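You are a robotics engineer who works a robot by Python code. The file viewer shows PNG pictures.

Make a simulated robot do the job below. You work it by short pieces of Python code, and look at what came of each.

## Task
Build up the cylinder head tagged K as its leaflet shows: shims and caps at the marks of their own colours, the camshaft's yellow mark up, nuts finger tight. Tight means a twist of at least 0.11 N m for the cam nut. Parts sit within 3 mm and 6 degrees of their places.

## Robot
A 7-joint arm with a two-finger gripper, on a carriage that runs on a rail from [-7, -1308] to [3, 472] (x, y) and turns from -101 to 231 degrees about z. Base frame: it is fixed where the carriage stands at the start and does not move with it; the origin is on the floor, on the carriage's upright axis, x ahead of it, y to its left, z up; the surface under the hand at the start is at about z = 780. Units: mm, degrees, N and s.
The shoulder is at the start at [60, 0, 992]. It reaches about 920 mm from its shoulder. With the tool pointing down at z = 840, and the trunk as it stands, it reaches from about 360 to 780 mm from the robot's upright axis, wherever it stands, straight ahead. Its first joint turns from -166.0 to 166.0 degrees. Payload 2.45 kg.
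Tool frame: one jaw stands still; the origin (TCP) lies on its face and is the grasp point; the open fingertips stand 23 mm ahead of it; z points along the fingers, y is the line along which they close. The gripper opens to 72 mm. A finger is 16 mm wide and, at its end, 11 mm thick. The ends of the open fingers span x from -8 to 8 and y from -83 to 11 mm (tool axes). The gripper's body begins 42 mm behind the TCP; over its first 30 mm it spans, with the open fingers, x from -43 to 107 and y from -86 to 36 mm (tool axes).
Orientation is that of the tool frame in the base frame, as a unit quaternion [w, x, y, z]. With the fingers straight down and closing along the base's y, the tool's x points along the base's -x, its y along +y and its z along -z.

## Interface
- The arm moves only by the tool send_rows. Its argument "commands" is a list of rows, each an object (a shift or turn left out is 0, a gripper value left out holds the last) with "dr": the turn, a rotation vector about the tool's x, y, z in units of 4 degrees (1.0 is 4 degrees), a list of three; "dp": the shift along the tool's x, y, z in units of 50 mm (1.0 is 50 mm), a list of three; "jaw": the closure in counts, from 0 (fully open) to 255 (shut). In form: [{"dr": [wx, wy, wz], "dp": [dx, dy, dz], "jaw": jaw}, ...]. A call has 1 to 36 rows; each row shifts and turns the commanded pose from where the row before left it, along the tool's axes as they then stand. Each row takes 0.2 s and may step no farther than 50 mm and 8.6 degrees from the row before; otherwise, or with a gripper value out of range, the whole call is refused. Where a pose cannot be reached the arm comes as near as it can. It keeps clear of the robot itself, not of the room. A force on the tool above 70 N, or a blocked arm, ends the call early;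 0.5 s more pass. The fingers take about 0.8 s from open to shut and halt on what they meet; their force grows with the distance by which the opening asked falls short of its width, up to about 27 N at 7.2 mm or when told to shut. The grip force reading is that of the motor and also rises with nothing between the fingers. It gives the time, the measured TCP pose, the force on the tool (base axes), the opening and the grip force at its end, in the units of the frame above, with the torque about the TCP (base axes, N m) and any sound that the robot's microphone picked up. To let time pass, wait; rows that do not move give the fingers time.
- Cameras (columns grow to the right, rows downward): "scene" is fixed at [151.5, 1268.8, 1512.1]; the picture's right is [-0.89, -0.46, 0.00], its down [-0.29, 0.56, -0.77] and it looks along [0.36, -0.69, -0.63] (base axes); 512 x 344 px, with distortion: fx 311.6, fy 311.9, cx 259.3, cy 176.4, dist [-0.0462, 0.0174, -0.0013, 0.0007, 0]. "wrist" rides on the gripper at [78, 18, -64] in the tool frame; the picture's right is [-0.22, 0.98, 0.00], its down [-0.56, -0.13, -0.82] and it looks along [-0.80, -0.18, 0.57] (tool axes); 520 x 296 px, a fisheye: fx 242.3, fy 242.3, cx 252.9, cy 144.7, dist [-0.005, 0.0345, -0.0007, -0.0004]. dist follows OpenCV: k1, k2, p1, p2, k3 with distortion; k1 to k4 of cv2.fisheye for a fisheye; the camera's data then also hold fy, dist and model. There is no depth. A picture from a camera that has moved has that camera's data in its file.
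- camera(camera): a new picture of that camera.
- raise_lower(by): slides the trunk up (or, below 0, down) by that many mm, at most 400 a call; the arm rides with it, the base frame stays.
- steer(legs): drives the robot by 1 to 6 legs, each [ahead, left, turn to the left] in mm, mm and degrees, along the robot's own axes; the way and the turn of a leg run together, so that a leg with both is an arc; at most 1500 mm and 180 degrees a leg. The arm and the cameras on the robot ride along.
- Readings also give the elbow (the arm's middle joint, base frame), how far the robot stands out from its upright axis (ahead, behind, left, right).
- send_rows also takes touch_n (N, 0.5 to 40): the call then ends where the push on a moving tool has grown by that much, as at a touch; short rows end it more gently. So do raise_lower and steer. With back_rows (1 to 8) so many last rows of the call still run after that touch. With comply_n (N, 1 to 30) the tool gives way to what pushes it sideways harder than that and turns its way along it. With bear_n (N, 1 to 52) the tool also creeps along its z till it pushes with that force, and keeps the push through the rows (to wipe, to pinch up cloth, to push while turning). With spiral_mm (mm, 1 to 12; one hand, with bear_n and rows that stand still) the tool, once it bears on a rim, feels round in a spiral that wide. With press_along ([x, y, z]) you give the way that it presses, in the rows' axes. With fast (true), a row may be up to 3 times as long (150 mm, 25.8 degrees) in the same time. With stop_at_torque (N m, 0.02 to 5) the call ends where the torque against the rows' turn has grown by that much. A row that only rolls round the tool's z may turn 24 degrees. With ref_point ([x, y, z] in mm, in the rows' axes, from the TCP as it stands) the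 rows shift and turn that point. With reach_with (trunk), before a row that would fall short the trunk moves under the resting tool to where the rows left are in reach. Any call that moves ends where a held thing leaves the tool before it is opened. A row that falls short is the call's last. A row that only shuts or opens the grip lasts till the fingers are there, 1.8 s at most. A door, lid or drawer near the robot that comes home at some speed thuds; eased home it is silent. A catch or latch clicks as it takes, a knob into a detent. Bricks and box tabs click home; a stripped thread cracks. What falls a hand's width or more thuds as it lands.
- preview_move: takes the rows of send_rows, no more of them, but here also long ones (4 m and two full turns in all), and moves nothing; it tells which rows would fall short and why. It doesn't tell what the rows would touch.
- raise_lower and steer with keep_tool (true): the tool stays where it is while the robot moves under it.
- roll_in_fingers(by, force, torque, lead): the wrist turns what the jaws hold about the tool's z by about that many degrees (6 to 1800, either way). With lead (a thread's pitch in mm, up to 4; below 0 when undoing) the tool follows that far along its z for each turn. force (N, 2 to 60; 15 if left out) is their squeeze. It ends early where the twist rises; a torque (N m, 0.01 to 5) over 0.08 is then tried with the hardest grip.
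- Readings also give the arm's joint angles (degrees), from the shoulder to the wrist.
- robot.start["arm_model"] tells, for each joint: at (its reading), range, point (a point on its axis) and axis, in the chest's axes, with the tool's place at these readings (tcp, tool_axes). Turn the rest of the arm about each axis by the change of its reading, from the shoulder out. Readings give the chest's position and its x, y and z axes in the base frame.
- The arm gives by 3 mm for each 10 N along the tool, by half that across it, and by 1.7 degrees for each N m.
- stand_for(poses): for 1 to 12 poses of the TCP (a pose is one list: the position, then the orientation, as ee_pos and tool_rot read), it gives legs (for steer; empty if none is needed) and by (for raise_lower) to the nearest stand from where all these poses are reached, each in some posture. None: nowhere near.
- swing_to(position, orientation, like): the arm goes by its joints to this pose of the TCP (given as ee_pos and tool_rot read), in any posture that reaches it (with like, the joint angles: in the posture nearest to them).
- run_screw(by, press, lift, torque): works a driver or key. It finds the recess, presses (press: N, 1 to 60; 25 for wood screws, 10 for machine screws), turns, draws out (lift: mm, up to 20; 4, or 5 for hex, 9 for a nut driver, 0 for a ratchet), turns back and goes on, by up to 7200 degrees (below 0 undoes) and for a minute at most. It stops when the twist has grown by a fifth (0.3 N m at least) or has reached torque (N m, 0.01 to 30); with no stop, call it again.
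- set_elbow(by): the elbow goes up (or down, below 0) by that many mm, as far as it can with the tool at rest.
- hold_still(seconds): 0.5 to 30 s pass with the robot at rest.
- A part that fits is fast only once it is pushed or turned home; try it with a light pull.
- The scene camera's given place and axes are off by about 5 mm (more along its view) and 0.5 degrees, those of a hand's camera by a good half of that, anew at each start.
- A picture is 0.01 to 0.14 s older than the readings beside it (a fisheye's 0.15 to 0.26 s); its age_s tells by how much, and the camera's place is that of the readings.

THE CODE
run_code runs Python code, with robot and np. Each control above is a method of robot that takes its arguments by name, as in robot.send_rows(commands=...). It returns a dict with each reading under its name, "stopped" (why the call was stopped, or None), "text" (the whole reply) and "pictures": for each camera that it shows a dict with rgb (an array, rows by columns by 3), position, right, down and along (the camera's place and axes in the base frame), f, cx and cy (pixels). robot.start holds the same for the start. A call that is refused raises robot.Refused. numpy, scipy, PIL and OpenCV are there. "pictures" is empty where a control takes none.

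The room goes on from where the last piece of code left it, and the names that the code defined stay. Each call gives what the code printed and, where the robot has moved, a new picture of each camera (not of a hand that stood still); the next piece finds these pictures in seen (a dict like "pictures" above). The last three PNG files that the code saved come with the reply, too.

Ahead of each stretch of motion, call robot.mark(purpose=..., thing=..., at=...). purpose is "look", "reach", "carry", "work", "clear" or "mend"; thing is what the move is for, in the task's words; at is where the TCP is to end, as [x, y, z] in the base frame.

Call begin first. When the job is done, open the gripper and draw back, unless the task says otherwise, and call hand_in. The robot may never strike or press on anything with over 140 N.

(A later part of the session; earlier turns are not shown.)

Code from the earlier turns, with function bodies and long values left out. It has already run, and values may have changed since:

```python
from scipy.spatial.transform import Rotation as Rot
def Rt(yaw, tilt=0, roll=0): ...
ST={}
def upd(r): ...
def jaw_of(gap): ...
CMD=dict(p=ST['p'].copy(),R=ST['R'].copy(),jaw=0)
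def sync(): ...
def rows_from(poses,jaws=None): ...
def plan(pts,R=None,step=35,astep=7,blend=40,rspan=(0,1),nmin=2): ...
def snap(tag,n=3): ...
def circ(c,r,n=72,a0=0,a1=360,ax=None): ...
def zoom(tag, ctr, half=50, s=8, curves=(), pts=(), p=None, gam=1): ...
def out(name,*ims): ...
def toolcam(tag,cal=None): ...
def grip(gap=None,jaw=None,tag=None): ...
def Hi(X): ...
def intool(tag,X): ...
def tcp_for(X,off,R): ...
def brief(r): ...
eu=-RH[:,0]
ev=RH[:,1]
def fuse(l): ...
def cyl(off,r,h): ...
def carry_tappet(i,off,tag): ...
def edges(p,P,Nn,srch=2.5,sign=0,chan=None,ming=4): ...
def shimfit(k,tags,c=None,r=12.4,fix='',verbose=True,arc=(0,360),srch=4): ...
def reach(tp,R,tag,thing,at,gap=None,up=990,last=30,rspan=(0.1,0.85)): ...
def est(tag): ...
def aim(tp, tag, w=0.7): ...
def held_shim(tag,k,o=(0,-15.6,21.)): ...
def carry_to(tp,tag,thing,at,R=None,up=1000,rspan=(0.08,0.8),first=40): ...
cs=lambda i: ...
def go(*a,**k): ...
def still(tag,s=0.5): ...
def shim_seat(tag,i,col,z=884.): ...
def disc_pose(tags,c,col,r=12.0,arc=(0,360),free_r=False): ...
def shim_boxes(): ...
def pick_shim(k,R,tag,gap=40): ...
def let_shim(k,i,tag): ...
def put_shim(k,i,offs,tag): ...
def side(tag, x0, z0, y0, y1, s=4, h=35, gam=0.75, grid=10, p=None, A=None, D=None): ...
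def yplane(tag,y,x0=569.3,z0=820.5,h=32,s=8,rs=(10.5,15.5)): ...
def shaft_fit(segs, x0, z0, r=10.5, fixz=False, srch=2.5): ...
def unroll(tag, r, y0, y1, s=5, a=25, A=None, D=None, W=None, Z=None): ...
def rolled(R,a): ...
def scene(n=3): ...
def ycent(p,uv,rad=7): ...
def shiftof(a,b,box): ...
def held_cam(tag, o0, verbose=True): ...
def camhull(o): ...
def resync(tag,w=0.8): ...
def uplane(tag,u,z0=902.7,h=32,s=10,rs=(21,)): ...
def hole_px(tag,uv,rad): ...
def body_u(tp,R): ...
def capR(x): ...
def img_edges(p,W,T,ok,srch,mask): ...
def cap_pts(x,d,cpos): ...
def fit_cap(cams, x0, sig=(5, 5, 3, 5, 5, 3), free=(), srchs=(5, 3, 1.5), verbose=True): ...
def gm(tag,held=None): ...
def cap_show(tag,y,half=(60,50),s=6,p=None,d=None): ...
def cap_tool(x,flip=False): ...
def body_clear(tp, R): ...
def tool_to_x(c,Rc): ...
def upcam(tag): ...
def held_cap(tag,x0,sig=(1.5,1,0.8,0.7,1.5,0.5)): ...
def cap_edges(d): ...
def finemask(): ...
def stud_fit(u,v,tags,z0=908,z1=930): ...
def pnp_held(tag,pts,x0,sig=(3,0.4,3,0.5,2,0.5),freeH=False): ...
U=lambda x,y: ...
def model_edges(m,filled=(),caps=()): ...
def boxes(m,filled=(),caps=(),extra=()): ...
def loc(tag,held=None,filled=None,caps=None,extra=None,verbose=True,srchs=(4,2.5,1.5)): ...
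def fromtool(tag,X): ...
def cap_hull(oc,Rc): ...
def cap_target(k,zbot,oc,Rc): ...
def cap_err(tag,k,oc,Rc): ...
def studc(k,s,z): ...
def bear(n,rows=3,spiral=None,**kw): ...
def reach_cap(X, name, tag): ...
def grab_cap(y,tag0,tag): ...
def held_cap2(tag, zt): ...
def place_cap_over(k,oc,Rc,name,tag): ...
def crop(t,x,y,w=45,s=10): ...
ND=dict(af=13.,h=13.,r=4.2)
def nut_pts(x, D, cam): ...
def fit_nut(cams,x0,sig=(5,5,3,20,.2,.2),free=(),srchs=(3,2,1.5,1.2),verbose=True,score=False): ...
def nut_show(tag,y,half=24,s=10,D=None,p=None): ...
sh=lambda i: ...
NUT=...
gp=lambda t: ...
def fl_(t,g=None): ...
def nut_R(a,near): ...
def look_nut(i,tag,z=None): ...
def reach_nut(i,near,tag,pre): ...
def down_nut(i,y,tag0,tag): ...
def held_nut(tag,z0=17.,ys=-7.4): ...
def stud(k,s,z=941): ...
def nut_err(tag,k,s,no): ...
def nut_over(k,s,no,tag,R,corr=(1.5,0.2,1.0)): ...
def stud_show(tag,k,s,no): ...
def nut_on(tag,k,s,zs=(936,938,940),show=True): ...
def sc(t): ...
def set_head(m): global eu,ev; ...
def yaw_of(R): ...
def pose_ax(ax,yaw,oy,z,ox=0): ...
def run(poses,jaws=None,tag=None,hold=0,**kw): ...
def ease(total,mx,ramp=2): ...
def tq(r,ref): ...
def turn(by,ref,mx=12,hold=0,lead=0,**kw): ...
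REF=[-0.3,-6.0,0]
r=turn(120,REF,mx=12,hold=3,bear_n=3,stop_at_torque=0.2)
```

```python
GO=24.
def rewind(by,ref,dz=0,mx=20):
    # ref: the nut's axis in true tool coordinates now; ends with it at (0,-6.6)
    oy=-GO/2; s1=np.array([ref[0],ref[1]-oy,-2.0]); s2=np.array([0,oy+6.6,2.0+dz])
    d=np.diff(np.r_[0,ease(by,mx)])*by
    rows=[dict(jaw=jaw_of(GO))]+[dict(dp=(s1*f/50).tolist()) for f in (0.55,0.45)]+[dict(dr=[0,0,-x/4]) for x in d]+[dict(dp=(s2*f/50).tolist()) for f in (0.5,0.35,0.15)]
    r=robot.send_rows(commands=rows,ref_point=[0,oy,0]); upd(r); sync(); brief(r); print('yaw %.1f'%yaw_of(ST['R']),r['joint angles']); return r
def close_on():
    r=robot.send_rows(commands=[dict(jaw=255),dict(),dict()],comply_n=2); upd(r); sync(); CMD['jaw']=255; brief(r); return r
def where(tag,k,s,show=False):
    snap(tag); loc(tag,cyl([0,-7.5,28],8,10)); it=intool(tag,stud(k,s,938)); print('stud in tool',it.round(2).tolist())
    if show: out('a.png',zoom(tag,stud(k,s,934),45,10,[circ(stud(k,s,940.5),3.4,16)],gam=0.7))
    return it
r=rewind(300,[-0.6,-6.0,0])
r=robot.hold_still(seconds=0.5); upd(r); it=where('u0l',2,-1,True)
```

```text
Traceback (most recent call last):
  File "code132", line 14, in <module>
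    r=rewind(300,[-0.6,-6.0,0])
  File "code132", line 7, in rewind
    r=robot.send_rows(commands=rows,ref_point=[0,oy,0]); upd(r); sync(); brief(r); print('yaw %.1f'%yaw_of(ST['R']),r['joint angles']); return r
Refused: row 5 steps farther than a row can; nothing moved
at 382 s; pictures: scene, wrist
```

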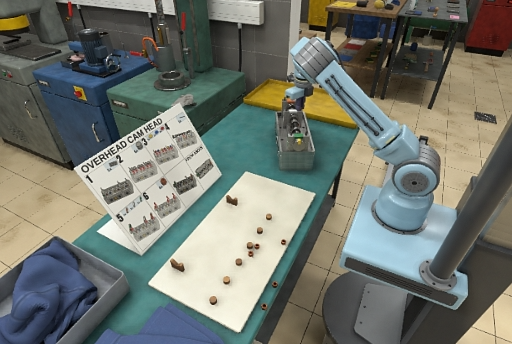

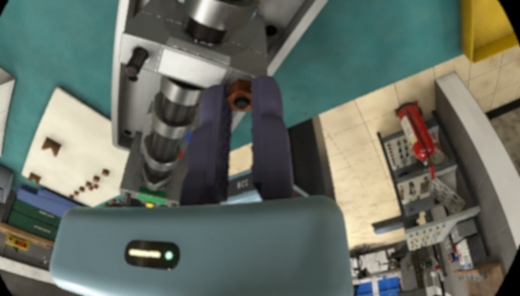

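```python
def rewind(by,ref,dz=0,mx=16):
    oy=-GO/2; s1=np.array([ref[0],ref[1]-oy,-2.0]); s2=np.array([0,oy+6.6,2.0+dz])
    d=np.diff(np.r_[0,ease(by,mx)])*by
    rows=[dict(jaw=jaw_of(GO))]+[dict(dp=(s1*f/50).tolist()) for f in (0.6,0.4)]+[dict(dr=[0,0,-x/4]) for x in d]+[dict(dp=(s2*f/50).tolist()) for f in (0.45,0.4,0.15)]+[dict()]*2
    r=robot.send_rows(commands=rows,ref_point=[0,oy,0],fast=True); upd(r); sync(); brief(r); print('yaw %.1f'%yaw_of(ST['R']),r['joint angles']); return r
r=rewind(300,[-0.6,-6.0,0])
it=where('u0l',2,-1,True)
```

```text
t 388.6 pos [511.7, 156.6, 955.0] H [190.  -32.5 955. ] err [0. 0. 0.] rerr [0.0, 0.0, 0.0] F [-0.2, 0.5, 1.2] T [0.01, 0.0, -0.01] gap 23.9 gf 0.0
   > mean force: [-1.4, -0.12, 1.22]
yaw 96.6 [47.5, 36.6, 19.1, 92.1, -30.9, 62.8, -137.1]
u0l n 168 med 0.22 d [-2.19, -0.54, -0.19, 0.03, 0.05, 0.05] sd [0.25, 0.2, 0.25] tcp [189.3 -34.1 955.4]
stud in tool [-0.17, -7.51, 17.4]
at 389 s; pictures: scene, wrist, a.png
```

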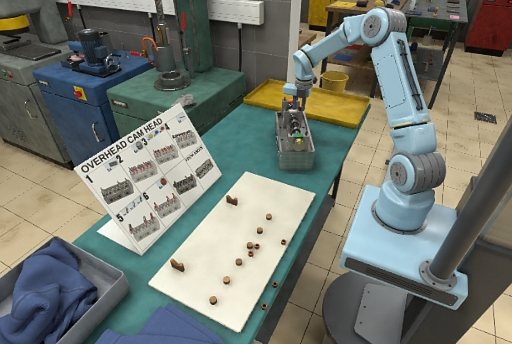

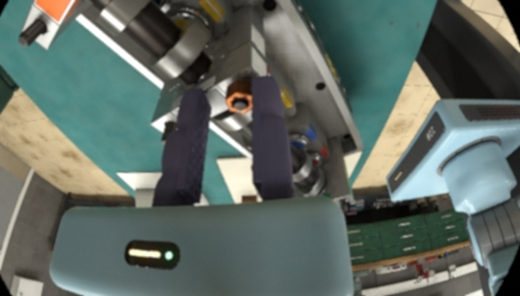

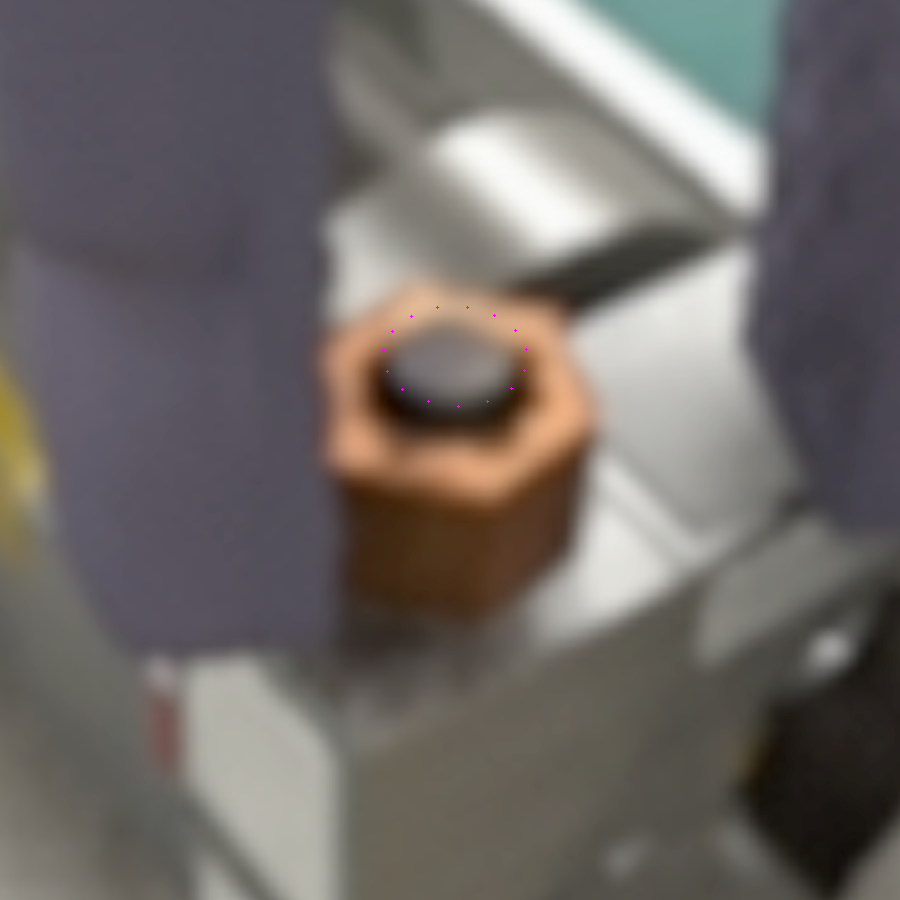

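```python
def close_on(up=0,dx=0):
    pre=[dict(dp=[dx*f/50,0,-up*f/50]) for f in (0.7,0.3)] if (abs(up)>0.3 or abs(dx)>0.3) else []
    r=robot.send_rows(commands=pre+[dict(jaw=255),dict(),dict()],comply_n=2); upd(r); sync(); CMD['jaw']=255; brief(r); return r
r=close_on(up=2.2)
it=where('u0m',2,-1)
REF=[it[0]+0.2,-6.0,0]
r=turn(300,REF,mx=12,hold=2,bear_n=3,stop_at_torque=0.2)
it=where('u0n',2,-1,True)
```

```text
t 390.2 pos [511.5, 157.8, 956.7] H [188.9 -32.1 956.7] err [0. 0. 0.] rerr [0.0, 0.0, 0.0] F [1.3, -0.4, 0.5] T [-0.02, -0.01, -0.02] gap 11.8 gf 27.0
   > mean force: [1.01, 0.11, -0.1]
u0m n 166 med 0.20 d [-1.66, -1.47, -0.07, -0.0, 0.05, 0.03] sd [0.24, 0.2, 0.26] tcp [189.3 -33.6 956.6]
stud in tool [0.06, -7.03, 18.65]
t 396.4 pos [515.6, 152.8, 955.8] H [195.2 -30.8 955.8] err [0. 0. 0.] rerr [0.0, 0.0, 0.0] F [0.2, -1.8, 1.7] T [0.03, 0.01, -0.04] gap 11.8 gf 26.6
   > mean force: [1.64, -2.26, 2.35]
yaw 156.6 twist on the nut -0.025 F tool [ 2.4  1.4 -2.3] axis [191.6 -25.9 955.8] joints [0.3, 50.5, -60.5, 90.8, 24.3, 79.4, 109.9]
u0n n 103 med 0.16 d [-0.57, -1.74, -0.3, 0.01, 0.05, 0.08] sd [0.29, 0.24, 0.26] tcp [196.3 -32.4 955.7]
stud in tool [-0.13, -7.06, 17.67]
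at 396 s; pictures: scene, wrist, a.png
```

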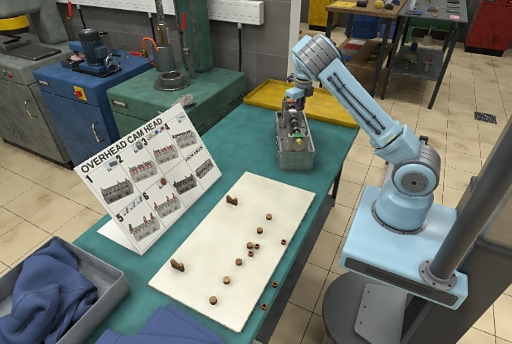

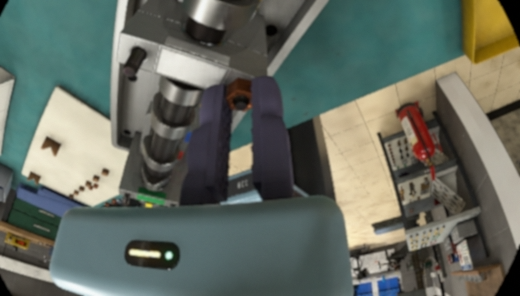

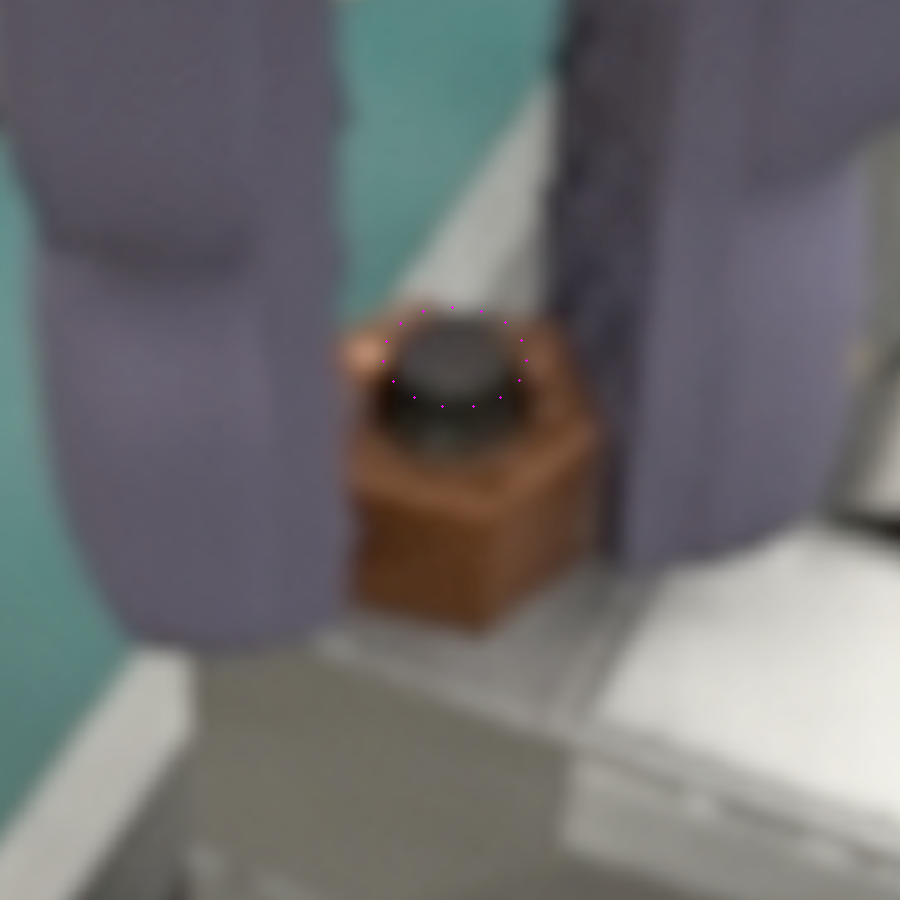

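```python
def stroke(k,s,tag,it,by=300,back=300,ztop=None,tqs=0.2):
    # it: the stud in the tool's camera-derived axes, at z 938
    rewind(back,[it[0]+0.2,-6.0,0],dz=-1.8)
    it=where(tag+'a',k,s); assert abs(it[0])<2.5 and -10<it[1]<-6.3,it
    zt=it[2]+(938-ztop)     # nut's top in tool z
    close_on(up=(18.6-zt) if abs(18.6-zt)>0.9 else 0)
    assert 11<ST['r']['finger_gap']<13
    it=where(tag+'b',k,s)
    r=turn(by,[it[0]+0.2,-6.0,0],mx=12,hold=2,bear_n=3,stop_at_torque=tqs)
    it2=where(tag+'c',k,s,True); print('sank %.2f'%(it[2]-it2[2])); return r,it2
r,it=stroke(2,-1,'u0o',it,ztop=937.4)
```

```text
t 402.6 pos [510.8, 158.5, 956.9] H [187.9 -32.4 956.9] err [0. 0. 0.] rerr [0.0, 0.0, 0.0] F [0.4, -0.3, -0.4] T [0.0, 0.01, -0.02] gap 23.8 gf 0.0
   > mean force: [-0.3, -0.19, -0.3]
yaw 96.8 [48.6, 36.7, 20.6, 92.3, -32.0, 63.1, -136.3]
u0oa n 163 med 0.16 d [-2.22, -1.6, -0.76, 0.02, 0.07, 0.0] sd [0.25, 0.2, 0.25] tcp [188.4 -34.7 956.1]
stud in tool [0.52, -8.42, 18.11]
t 403.8 pos [512.0, 158.5, 953.7] H [188.5 -31.3 953.7] err [0. 0. 0.] rerr [0.0, 0.0, 0.0] F [0.3, 0.3, -0.5] T [-0.03, -0.05, -0.02] gap 12.4 gf 27.2
   > mean force: [2.36, -0.28, -0.05]
u0ob n 161 med 0.18 d [-2.39, -1.29, 0.42, 0.02, 0.05, 0.06] sd [0.24, 0.19, 0.25] tcp [188.8 -33.5 954.9]
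stud in tool [0.53, -7.13, 16.87]
t 409.4 pos [517.4, 151.2, 954.4] H [197.4 -29.9 954.4] err [0. 0. 0.] rerr [0.0, 0.0, 0.0] F [-0.7, -0.1, 0.9] T [-0.01, -0.07, -0.08] gap 12.4 gf 27.1
   > stopped in row 25: the torque grew by the amount asked; the commanded pose is now the measured one
yaw -167.3 twist on the nut -0.084 F tool [-0.7 -0.1 -0.9] axis [191.8 -27.7 954.4] joints [5.8, 45.5, -48.8, 90.0, 17.3, 73.1, 82.8]
u0oc n 152 med 0.26 d [-0.2, -1.25, -0.62, -0.08, 0.02, -0.04] sd [0.22, 0.27, 0.21] tcp [198.5 -29.3 953.8]
stud in tool [0.51, -7.05, 15.87]
sank 1.00
at 409 s; pictures: scene, wrist, a.png
```

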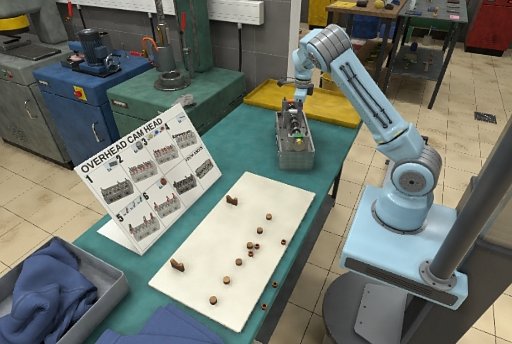

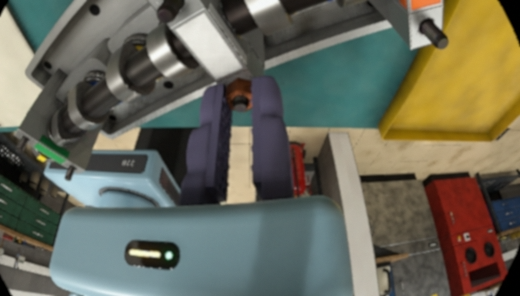

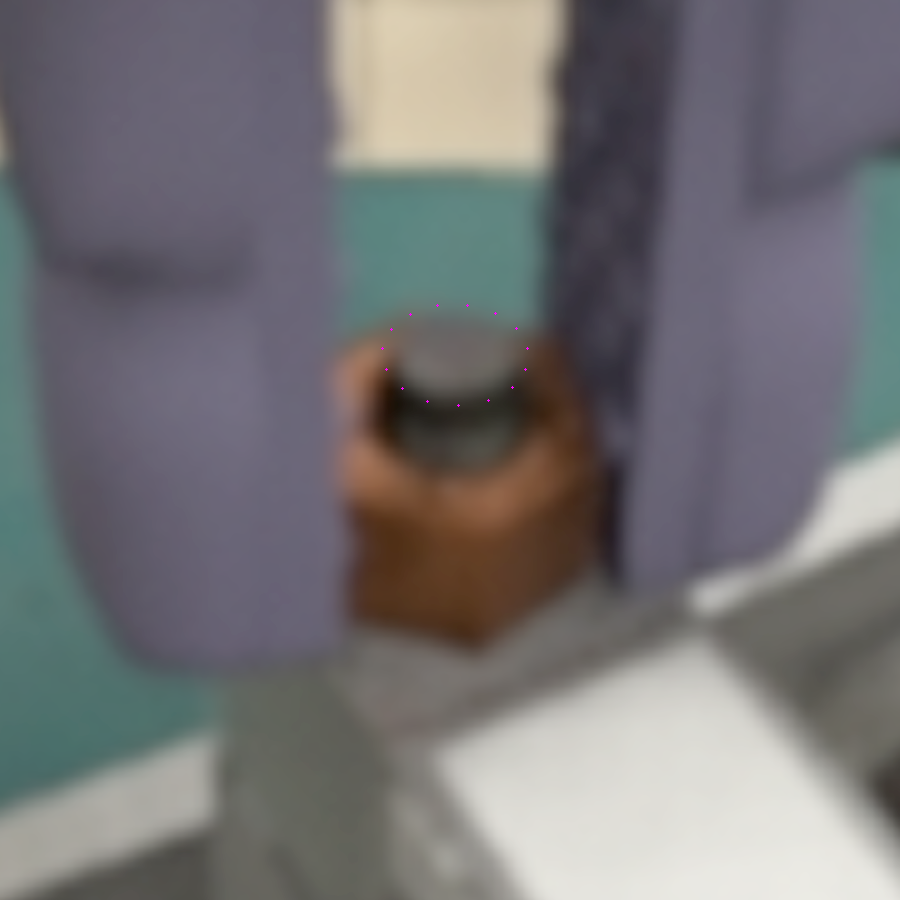

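```python
def twist(ref,n=3):
    v=[tq(ST['r'],ref)]
    for i in range(n):
        r=robot.send_rows(commands=[dict()]); upd(r); v.append(tq(r,ref))
    print('twist',np.round(v,3).tolist(),'mean %.3f'%np.mean(v),'gap',ST['r']['finger_gap'],'yaw %.1f'%yaw_of(ST['R'])); return np.mean(v)
def nudge(by,ref):
    n=max(2,int(np.ceil(by/2)))
    r=robot.send_rows(commands=[dict(dr=[0,0,by/n/4])]*n+[dict()]*2,ref_point=list(map(float,ref)),stop_at_torque=0.6); upd(r); sync(); brief(r); return twist(ref,2)
REF=[0.7,-6.1,0]
twist(REF,2); nudge(4,REF)
```

```text
twist [-0.084, -0.093, -0.043] mean -0.073 gap 12.4 yaw -166.9
t 410.9 pos [517.2, 151.2, 954.4] H [197.3 -30.1 954.4] err [0. 0. 0.] rerr [0.0, 0.0, 0.0] F [1.5, 2.1, 1.7] T [-0.02, -0.03, 0.21] gap 12.1 gf 26.9
   > mean force: [2.48, 1.03, 2.43]
twist [0.226, 0.142, 0.116] mean 0.161 gap 12.1 yaw -170.6
at 412 s; pictures: scene, wrist
```

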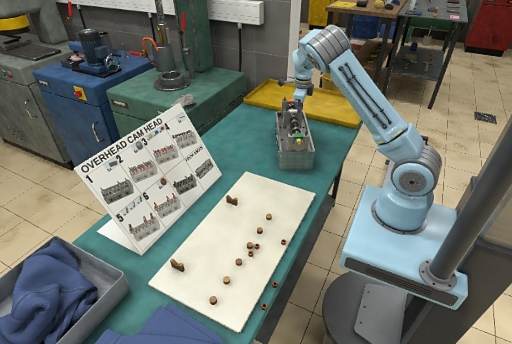

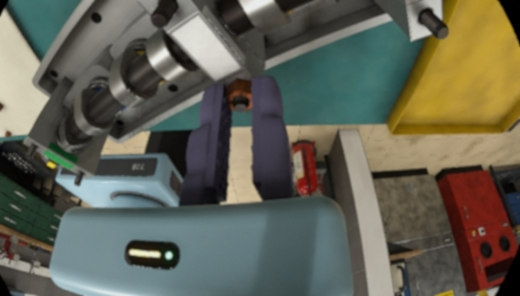

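```python
nudge(5,REF)
```

```text
t 412.6 pos [517.5, 151.3, 953.5] H [197.4 -29.8 953.5] err [0. 0. 0.] rerr [0.0, 0.0, 0.0] F [-0.4, 0.1, 0.2] T [-0.02, 0.01, 0.21] gap 12.1 gf 27.2
   > mean force: [-0.66, -0.11, 0.64]
twist [0.206, 0.193, 0.176] mean 0.192 gap 12.1 yaw -175.8
at 413 s; pictures: scene, wrist
```

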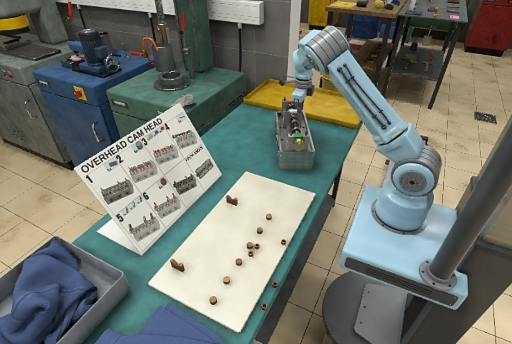

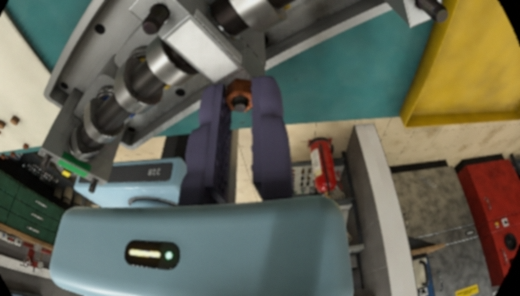

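```python
twist(REF,5); snap('u0p')
def cr(t): return zoom(t,[0.5,-7,20],34,10,[],p=toolcam(t),gam=0.6)
out('a.png',cr('u0oc'),cr('u0p'))
```

```text
twist [0.176, 0.164, 0.134, 0.136, 0.113, 0.129] mean 0.142 gap 12.1 yaw -175.8
at 415 s; pictures: scene, wrist, a.png
```

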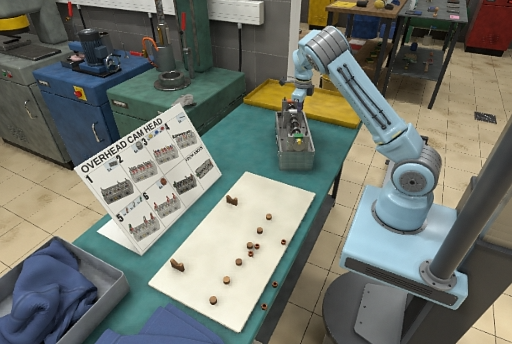

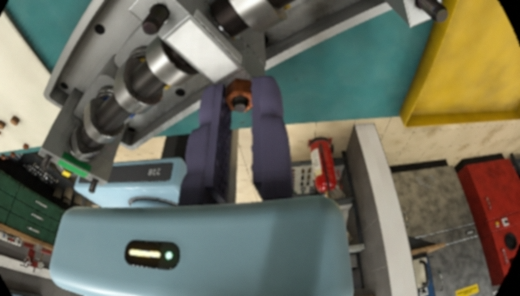

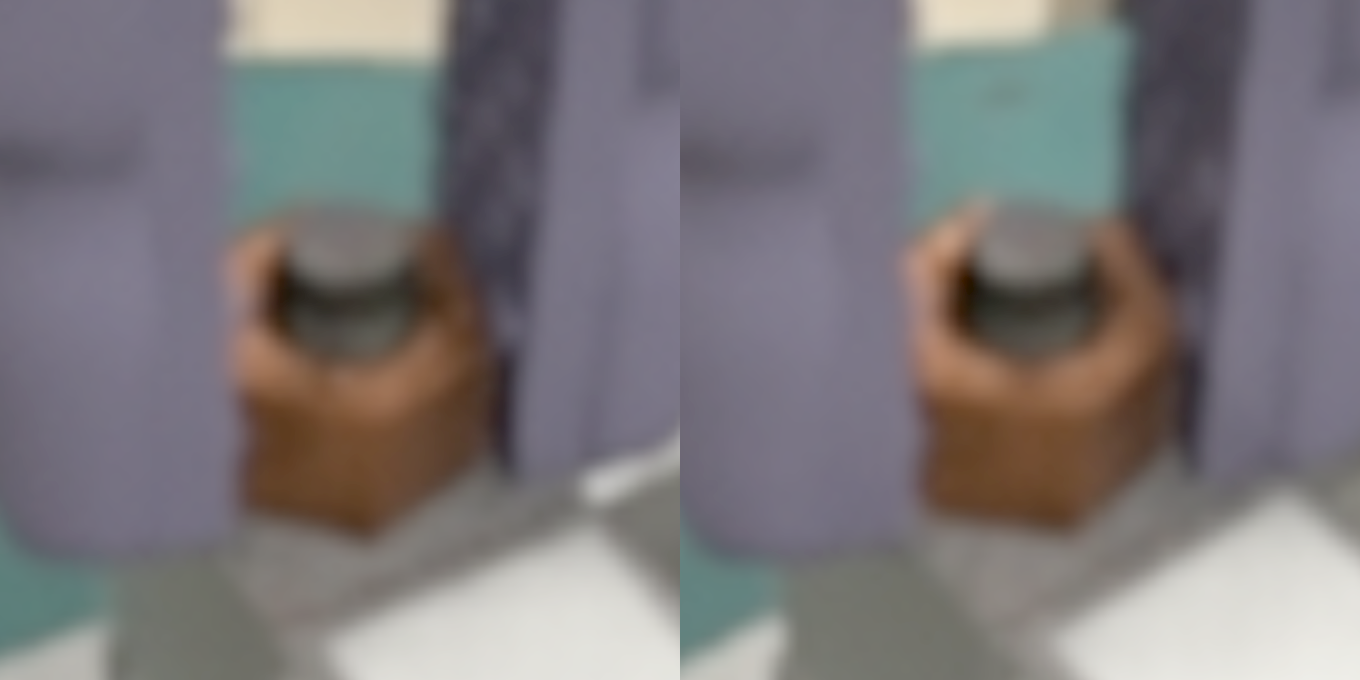

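```python
NOFF=np.array([-0.2,-7.1,18.8])
def leave_nut():
    p=CMD['p'].copy(); robot.mark(purpose='clear',thing='nut',at=(p+[0,0,35]).tolist())
    grip(gap=22); p=p+CMD['R'][:,1]*2.5
    return [p+[0,0,2],p+[0,0,16]]
def plan_yaw(pts,y0,y1,step=42,astep=8.3,blend=40,rspan=(0.1,0.85)):
    # like plan(), but the heading may change by more than half a turn
    n=2
    while True:
        P=plan(pts,CMD['R'],step,astep,blend,rspan,n); n=len(P)
        k=np.arange(n)+.5; w=np.minimum(1,np.minimum(k,n-k)/min(3,n/2)); u=np.cumsum(w)/w.sum(); ur=np.clip((u-rspan[0])/(rspan[1]-rspan[0]),0,1)
        if np.diff(np.r_[0,ur]).max()*abs(y1-y0)<=astep: break
        n+=1
    e=Rot.from_matrix(CMD['R']@Rt(y0).T).as_rotvec()
    return [(q,Rot.from_rotvec(e*(1-t)).as_matrix()@Rt(y0+(y1-y0)*t)) for (q,_),t in zip(P,ur)]
def fly(P,tag,jaw=None):
    t=robot.preview_move(commands=rows_from(P[:36]))['text']; print(len(P),'rows:',t); assert t.startswith('every row'),t
    if len(P)>33: run(P[:len(P)//2]); P=P[len(P)//2:]
    r=run(P,jaws=None if jaw is None else [jaw],tag=tag,hold=3); assert not r['stopped']
    CMD['p']=CMD['p']+0.35*(ST['p']-CMD['p']); return r
def unwrap(y): return y-360 if y>135 else y
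def fetch(i,near,tag):
    y0=unwrap(yaw_of(CMD['R'])); R,yaw=nut_R(NUT[i][3],near); tp=tcp_for(NUT[i][:3]-[0,0,0.6],NOFF+[0,-3,0],R)
    pre=leave_nut(); go(pre,None,step=10,blend=2,bias=0); p=CMD['p']
    robot.mark(purpose='reach',thing='nut',at=tp.tolist())
    d=tp-p; d[2]=0; d/=np.linalg.norm(d); s=max(0,(Hi(p)[0]+90)/max(0.3,-d@eu))
    pts=[[p[0],p[1],990],np.array([p[0],p[1],990])+d*s,tp+[0,0,70],tp+[0,0,24]]
    fly(plan_yaw(pts,y0,yaw,rspan=(0.03,0.88)),tag)
    return look_nut(i,tag,NUT[i][2]-0.6)
yN=fetch(1,-18,'u1a')
```

```text
t 415.3 pos [517.6, 150.8, 953.5] H [197.9 -29.9 953.5] err [ 0.1 -0.5  0. ] rerr [-0.11, -0.0, -0.11] F [0.1, -1.8, -0.5] T [-0.03, -0.02, 0.0] gap 21.5 gf 0.2
   > mean force: [-0.52, -0.65, -0.29]
t 416.1 pos [516.2, 148.5, 970.3] H [199.3 -32.2 970.3] err [-1.5 -0.3  0.8] rerr [0.0, 0.0, -0.11] F [-1.2, -0.2, -1.3] T [-0.01, 0.02, 0.0] gap 21.5 gf 0.2
26 rows: every row is in reach
t 422.0 pos [353.5, 718.7, 842.0] H [-381.8   86.1  842. ] err [2.6 1.5 1.3] rerr [-0.29, 0.39, -0.19] F [-0.2, 1.4, 0.0] T [0.01, 0.01, 0.02] gap 21.5 gf 0.0
   > mean force: [0.09, 0.05, 0.0]
yaw -18.2 joints [-45.9, 32.1, -6.8, 129.8, 5.9, 22.0, 42.2] [260.0, -280.0]
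nut 1 [348.01, 707.28, 797.93, 10.7] score 43.4 in tool [  1.6 -12.6  44.1]
at 422 s; pictures: scene, wrist, a.png
```

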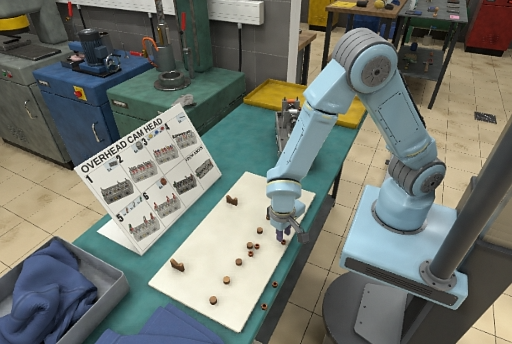

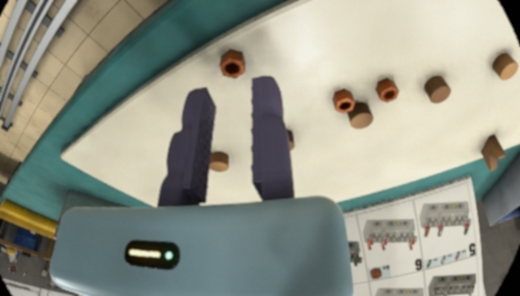

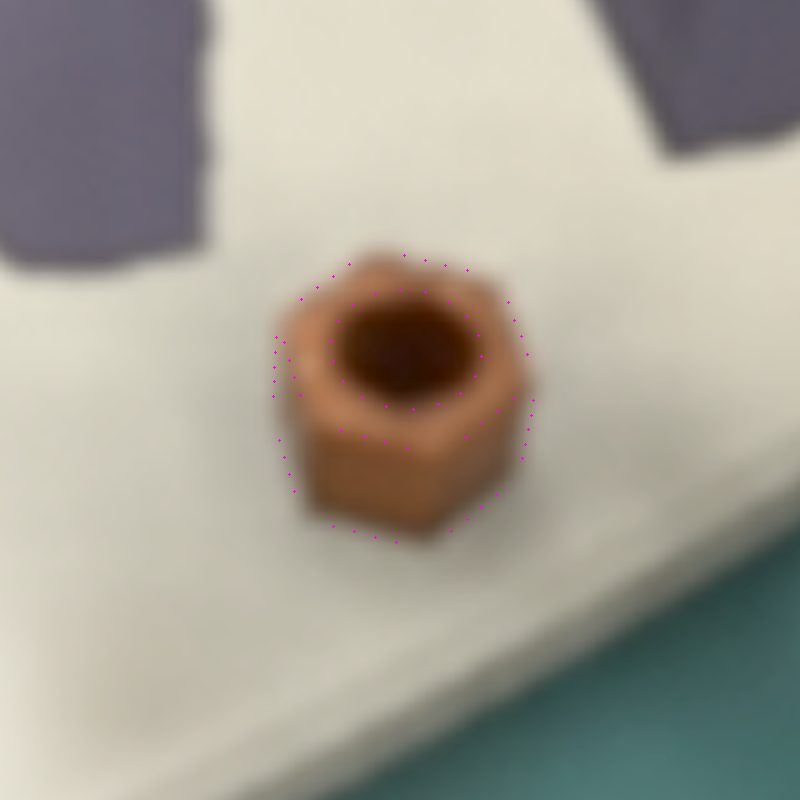

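```python
def take(i,y,t):
    y2=down_nut(i,y,t+'a',t+'b'); it=intool(t+'b',y2[:3]); assert abs(it[0])<3 and -13.5<it[1]<-6.8 and np.linalg.norm(ST['r']['force'])<5,it
    r=robot.send_rows(commands=[dict(jaw=255),dict(),dict()]); upd(r); CMD['jaw']=255; brief(r); snap(t+'c'); g=r['finger_gap']; assert 11.3<g<13,g
    X,Py=held_nut(t+'c',it[2],-g/2-0.9); no=0.4*X+0.6*Py; no[1]=-g/2-0.9; print('held at',no.round(2).tolist()); return no
no=take(1,yN,'u1')
```

```text
t 423.5 pos [351.0, 714.2, 817.0] H [-378.9   81.8  817. ] err [ 0.2 -1.6  0.3] rerr [0.0, -0.0, -0.29] F [0.2, 0.1, -0.3] T [0.01, 0.02, 0.0] gap 21.5 gf 0.0
   > mean force: [0.18, -0.19, 0.09]
nut 1 [348.3, 706.35, 798.03, 10.24] score 38.6 in tool [ 0.1 -8.9 19.6]
t 424.7 pos [351.0, 714.2, 817.1] H [-378.9   81.8  817.1] err [ 0.2 -1.   0.3] rerr [0.0, -0.0, -0.29] F [-0.7, 0.0, 0.8] T [-0.01, 0.0, 0.01] gap 12.1 gf 27.0
   > mean force: [-0.18, -0.19, 0.08]
held nut: by height [0.3, -6.84, 19.59] by side [-0.08, -6.95, 20.0] angles [29.6  0.2  0.4] score 28.6
held at [0.07, -6.95, 19.84]
at 425 s; pictures: scene, wrist, a.png
```

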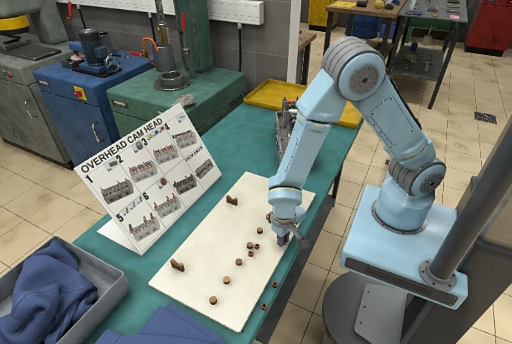

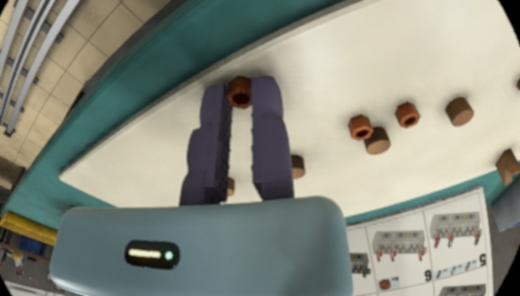

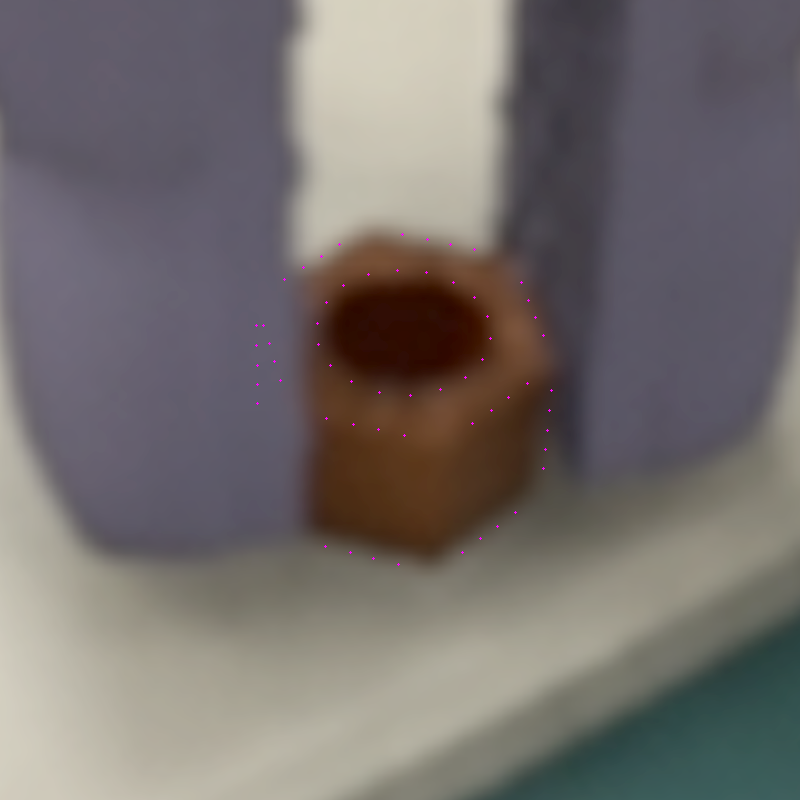

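```python
def bring(k,s,no,tag,corr=(2.0,1.3,0.8)):
    S=stud(k,s,946.5); yaw=round(113+31+np.degrees(np.arctan2(S[1]-468,S[0]-3))); R=Rt(yaw)
    tp=tcp_for(S,no+[0,0,ND['h']],R)+corr; p=CMD['p']
    robot.mark(purpose='carry',thing='nut',at=(tp-[0,0,16]).tolist())
    d=tp-p; d[2]=0; d/=np.linalg.norm(d); free=max(0,-Hi(p)[0]-130)
    pts=[p+[0,0,40],np.array([p[0],p[1],1000])+d*free*0.8,[tp[0],tp[1],1000],tp]
    fly(plan_yaw(pts,yaw_of(CMD['R']),yaw,step=44,blend=30,rspan=(0.06,0.9)),tag)
    loc(tag,cyl(no+[0,0,ND['h']],8,ND['h'])); e=nut_err(tag,k,s,no); stud_show(tag,k,s,no); return e
e=bring(2,1,no,'u1d')
```

```text
23 rows: every row is in reach
t 430.0 pos [558.9, 179.8, 974.5] H [191.2  20.1 974.5] err [-2.2 -0.8 -2.3] rerr [-0.1, 0.06, -0.44] F [0.5, -0.9, 0.3] T [0.02, 0.01, -0.01] gap 12.1 gf 26.8
   > mean force: [-0.14, 0.12, 0.11]
yaw 116.6 joints [34.7, 37.7, 6.9, 83.8, -23.9, 69.1, -162.0] [360.0, -30.0]
u1d n 106 med 0.22 d [-1.64, -1.57, 0.71, 0.05, 0.08, 0.1] sd [0.26, 0.25, 0.27] tcp [192.1  18.6 975.9]
nut bottom off stud (u,v), z [0.36, -1.64, 946.49]
at 430 s; pictures: scene, wrist, a.png
```

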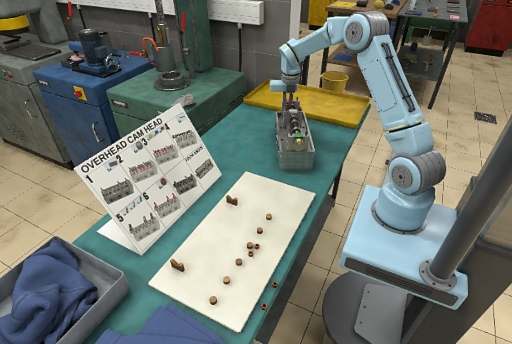

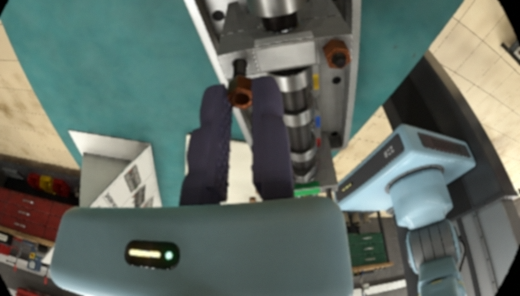

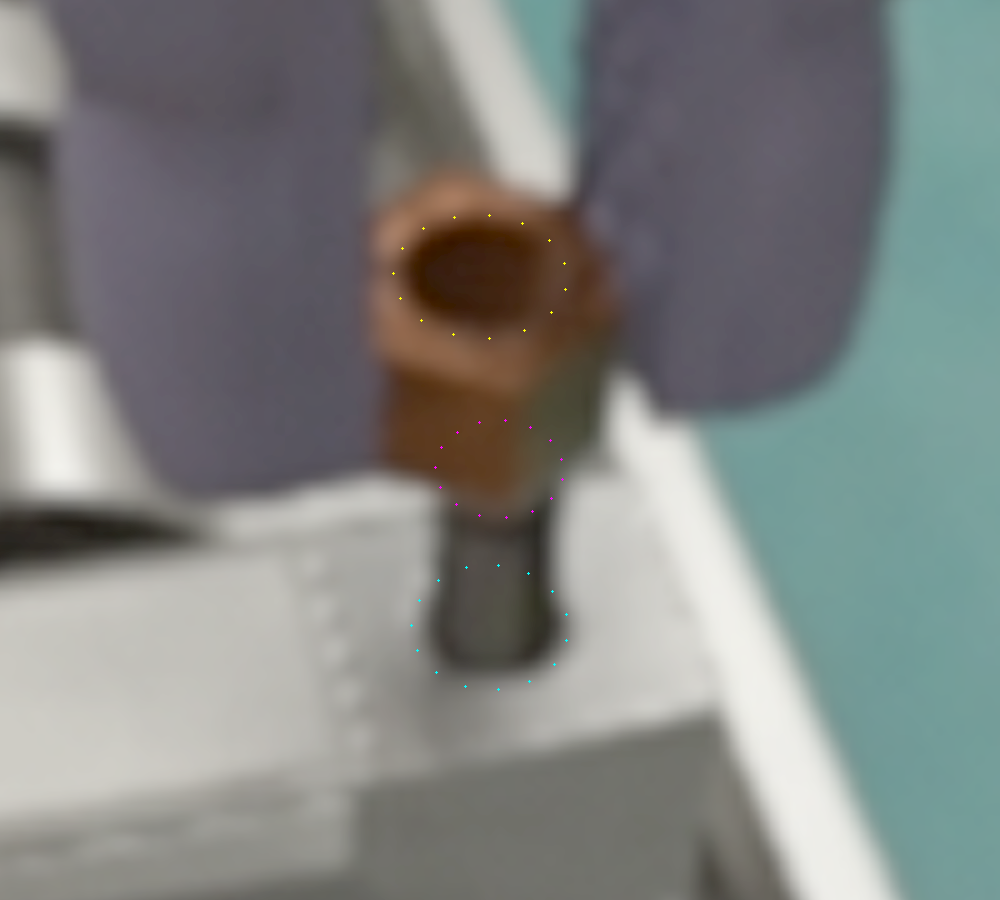

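```python
def set_on(k,s,e,no,tag):
    p=CMD['p']-e[0]*eu-e[1]*ev; z0=ST['p'][2]
    r=go([p-[0,0,2],p-[0,0,e[2]-928.5]],None,step=3.2,blend=1,touch_n=4,bias=0)
    zb=e[2]-(z0-ST['p'][2]); print('bottom about %.1f'%zb)
    if zb>934:
        r=bear(6,spiral=2); sync()
    else:
        r=robot.send_rows(commands=[dict()]*2); upd(r); sync()
    snap(tag); loc(tag,cyl(no+[0,0,ND['h']],8,ND['h'])); e=nut_err(tag,k,s,no); stud_show(tag,k,s,no); return e
e2=set_on(2,1,e,no,'u1e')
```

```text
t 432.4 pos [562.5, 181.7, 960.0] H [191.1  24.2 960. ] err [ 0.9  0.3 -0. ] rerr [-0.06, -0.1, -0.44] F [0.0, 0.6, 0.3] T [-0.01, -0.05, 0.01] gap 12.1 gf 26.5
   > stopped in row 9: the force on the tool changed by as much as was asked; the commanded pose now lies on the row's line, as far along as the tool got
bottom about 932.0
u1e n 108 med 0.16 d [-2.66, -2.13, 0.54, 0.05, 0.1, 0.13] sd [0.24, 0.24, 0.24] tcp [192.1  20.3 960.4]
nut bottom off stud (u,v), z [0.33, 0.02, 930.98]
at 433 s; pictures: scene, wrist, a.png
```

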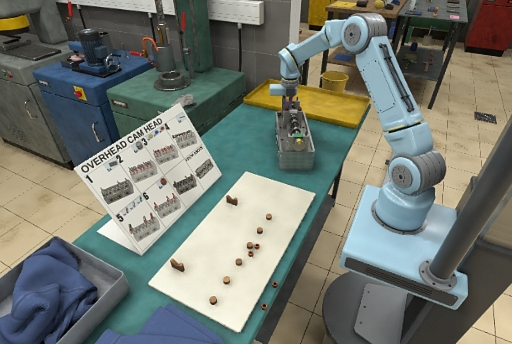

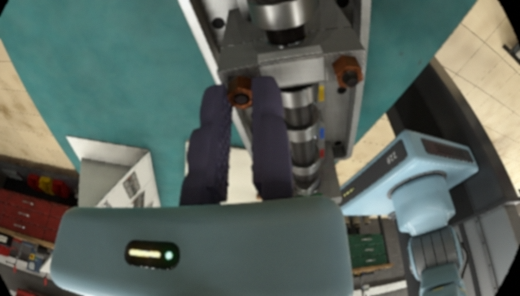

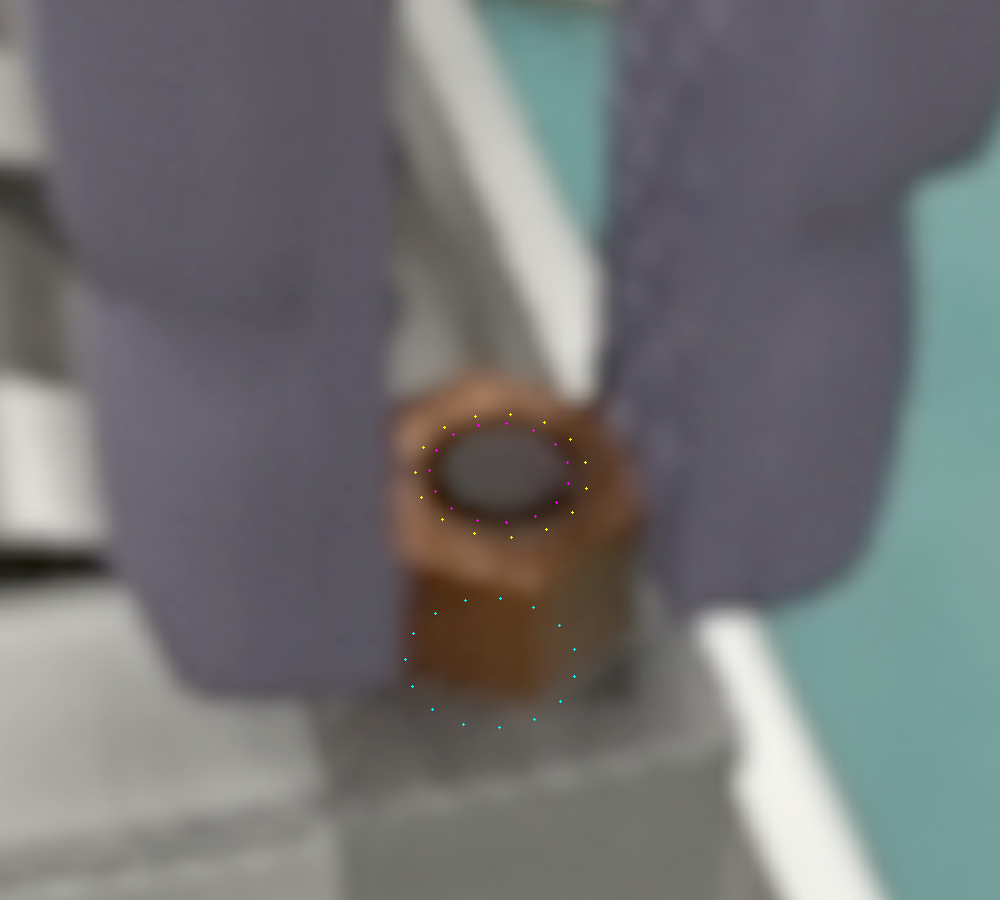

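```python
def first_stroke(k,s,no,tag):
    robot.mark(purpose='work',thing='nut',at=(ST['p']-[0,0,4]).tolist())
    ref=[no[0]+0.2,-6.05,0]
    t=robot.preview_move(commands=[dict(dr=[0,0,3])]*30,ref_point=ref)['text']; assert t.startswith('every row'),t
    z0=ST['p'][2]; r=turn(360,ref,mx=12,hold=2,bear_n=3,stop_at_torque=0.2)
    it=where(tag,k,s,True); print('nut top now %.1f'%(938+it[2]-no[2])); return r,it,938+it[2]-no[2]
r,it,zt=first_stroke(2,1,no,'u1f')
```

```text
t 440.1 pos [560.9, 180.3, 959.2] H [191.6  22.1 959.2] err [0. 0. 0.] rerr [0.0, 0.0, 0.0] F [0.0, -1.4, 4.2] T [0.01, 0.08, 0.01] gap 12.1 gf 26.6
   > mean force: [-1.47, -2.66, 1.59]
yaw 116.9 twist on the nut 0.021 F tool [ 1.7  2.5 -1.6] axis [192.   28.2 959.2] joints [-7.8, 67.4, -83.6, 84.7, 34.1, 104.0, 136.0]
u1f n 109 med 0.18 d [-1.47, -1.51, 0.3, 0.05, 0.07, 0.1] sd [0.24, 0.24, 0.24] tcp [191.9  20.3 959.1]
stud in tool [-0.25, -6.71, 21.06]
nut top now 939.2
at 440 s; pictures: scene, wrist, a.png
```

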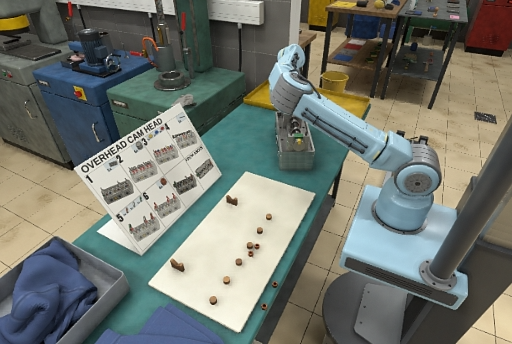

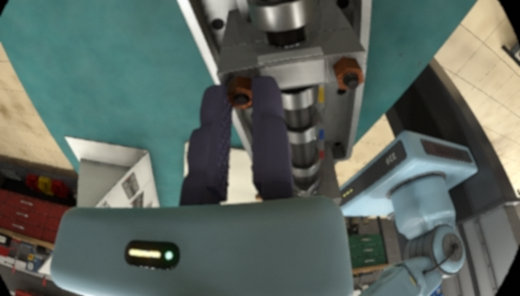

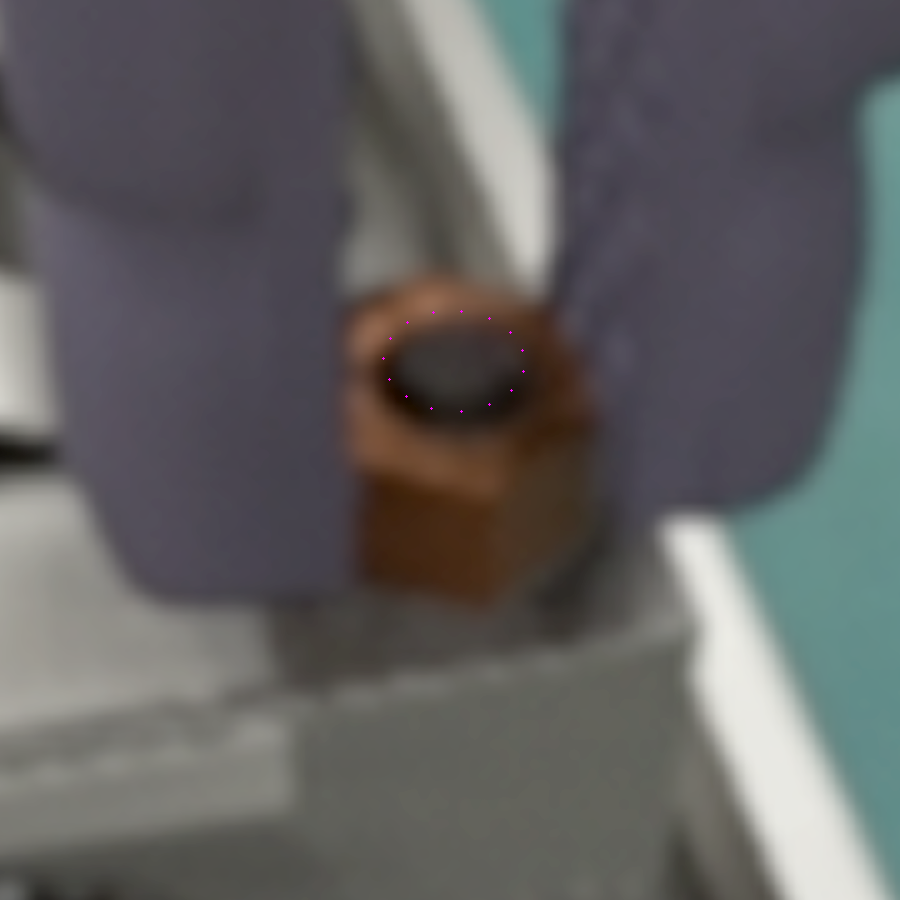

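```python
print(ST['r']['elbow'])
def stroke(k,s,tag,it,ztop,by=360,back=360,tqs=0.2):
    zt=it[2]+(938-ztop)
    rewind(back,[it[0]+0.2,-6.0,0],dz=-1.0+np.clip(zt-19.3,-1.5,1.5),mx=17)
    it=where(tag+'a',k,s); assert abs(it[0])<2.5 and -10<it[1]<-6.3,it
    zt=it[2]+(938-ztop)
    close_on(up=(19.3-zt) if abs(19.3-zt)>1.3 else 0)
    assert 11<ST['r']['finger_gap']<13
    it=where(tag+'b',k,s); ref=[it[0]+0.2,-6.05,0]
    r=turn(by,ref,mx=12,hold=2,bear_n=3,stop_at_torque=tqs)
    it2=where(tag+'c',k,s,True); print('sank %.2f'%(it[2]-it2[2]),'nut top %.1f'%(ztop-(it[2]-it2[2]))); return r,it2,ztop-(it[2]-it2[2]),ref
r,it,zt,REF=stroke(2,1,'u1g',it,939.0)
```

```text
[441.1, 484.0, 1146.2]
t 447.8 pos [560.2, 180.7, 957.0] H [191.   21.7 957. ] err [0. 0. 0.] rerr [0.0, 0.0, 0.0] F [0.5, 0.4, 0.4] T [0.0, -0.02, 0.01] gap 24.0 gf 0.2
   > mean force: [0.1, 0.03, -0.07]
yaw 116.7 [38.2, 39.3, 12.7, 85.1, -27.6, 66.4, -157.5]
u1ga n 115 med 0.14 d [-1.52, -1.92, -0.12, 0.05, 0.06, 0.13] sd [0.23, 0.22, 0.22] tcp [191.9  19.7 957.3]
stud in tool [-0.27, -7.28, 19.37]
t 448.9 pos [560.7, 181.0, 957.0] H [190.9  22.3 957. ] err [0. 0. 0.] rerr [0.0, 0.0, 0.0] F [1.8, 1.1, 0.4] T [0.0, -0.01, 0.03] gap 12.0 gf 26.8
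   > mean force: [1.67, 0.05, -0.01]
u1gb n 107 med 0.15 d [-1.65, -1.76, -0.18, 0.04, 0.06, 0.13] sd [0.24, 0.23, 0.23] tcp [191.7  20.2 957.3]
stud in tool [-0.05, -6.79, 19.35]
t 456.2 pos [559.8, 181.2, 954.8] H [190.3  21.6 954.8] err [0. 0. 0.] rerr [0.0, 0.0, 0.0] F [0.0, -0.1, 4.2] T [-0.02, 0.07, -0.05] gap 12.0 gf 27.3
   > mean force: [0.28, -1.01, 3.01]
yaw 116.7 twist on the nut -0.044 F tool [ 1.   0.2 -3. ] axis [190.6  27.6 954.8] joints [-7.2, 64.5, -79.1, 85.0, 33.2, 99.3, 139.6]
u1gc n 107 med 0.16 d [-0.93, -1.91, -0.03, 0.04, 0.03, 0.13] sd [0.24, 0.23, 0.22] tcp [192.   20.2 956. ]
stud in tool [-0.23, -6.72, 17.99]
sank 1.36 nut top 937.6
at 456 s; pictures: scene, wrist, a.png
```

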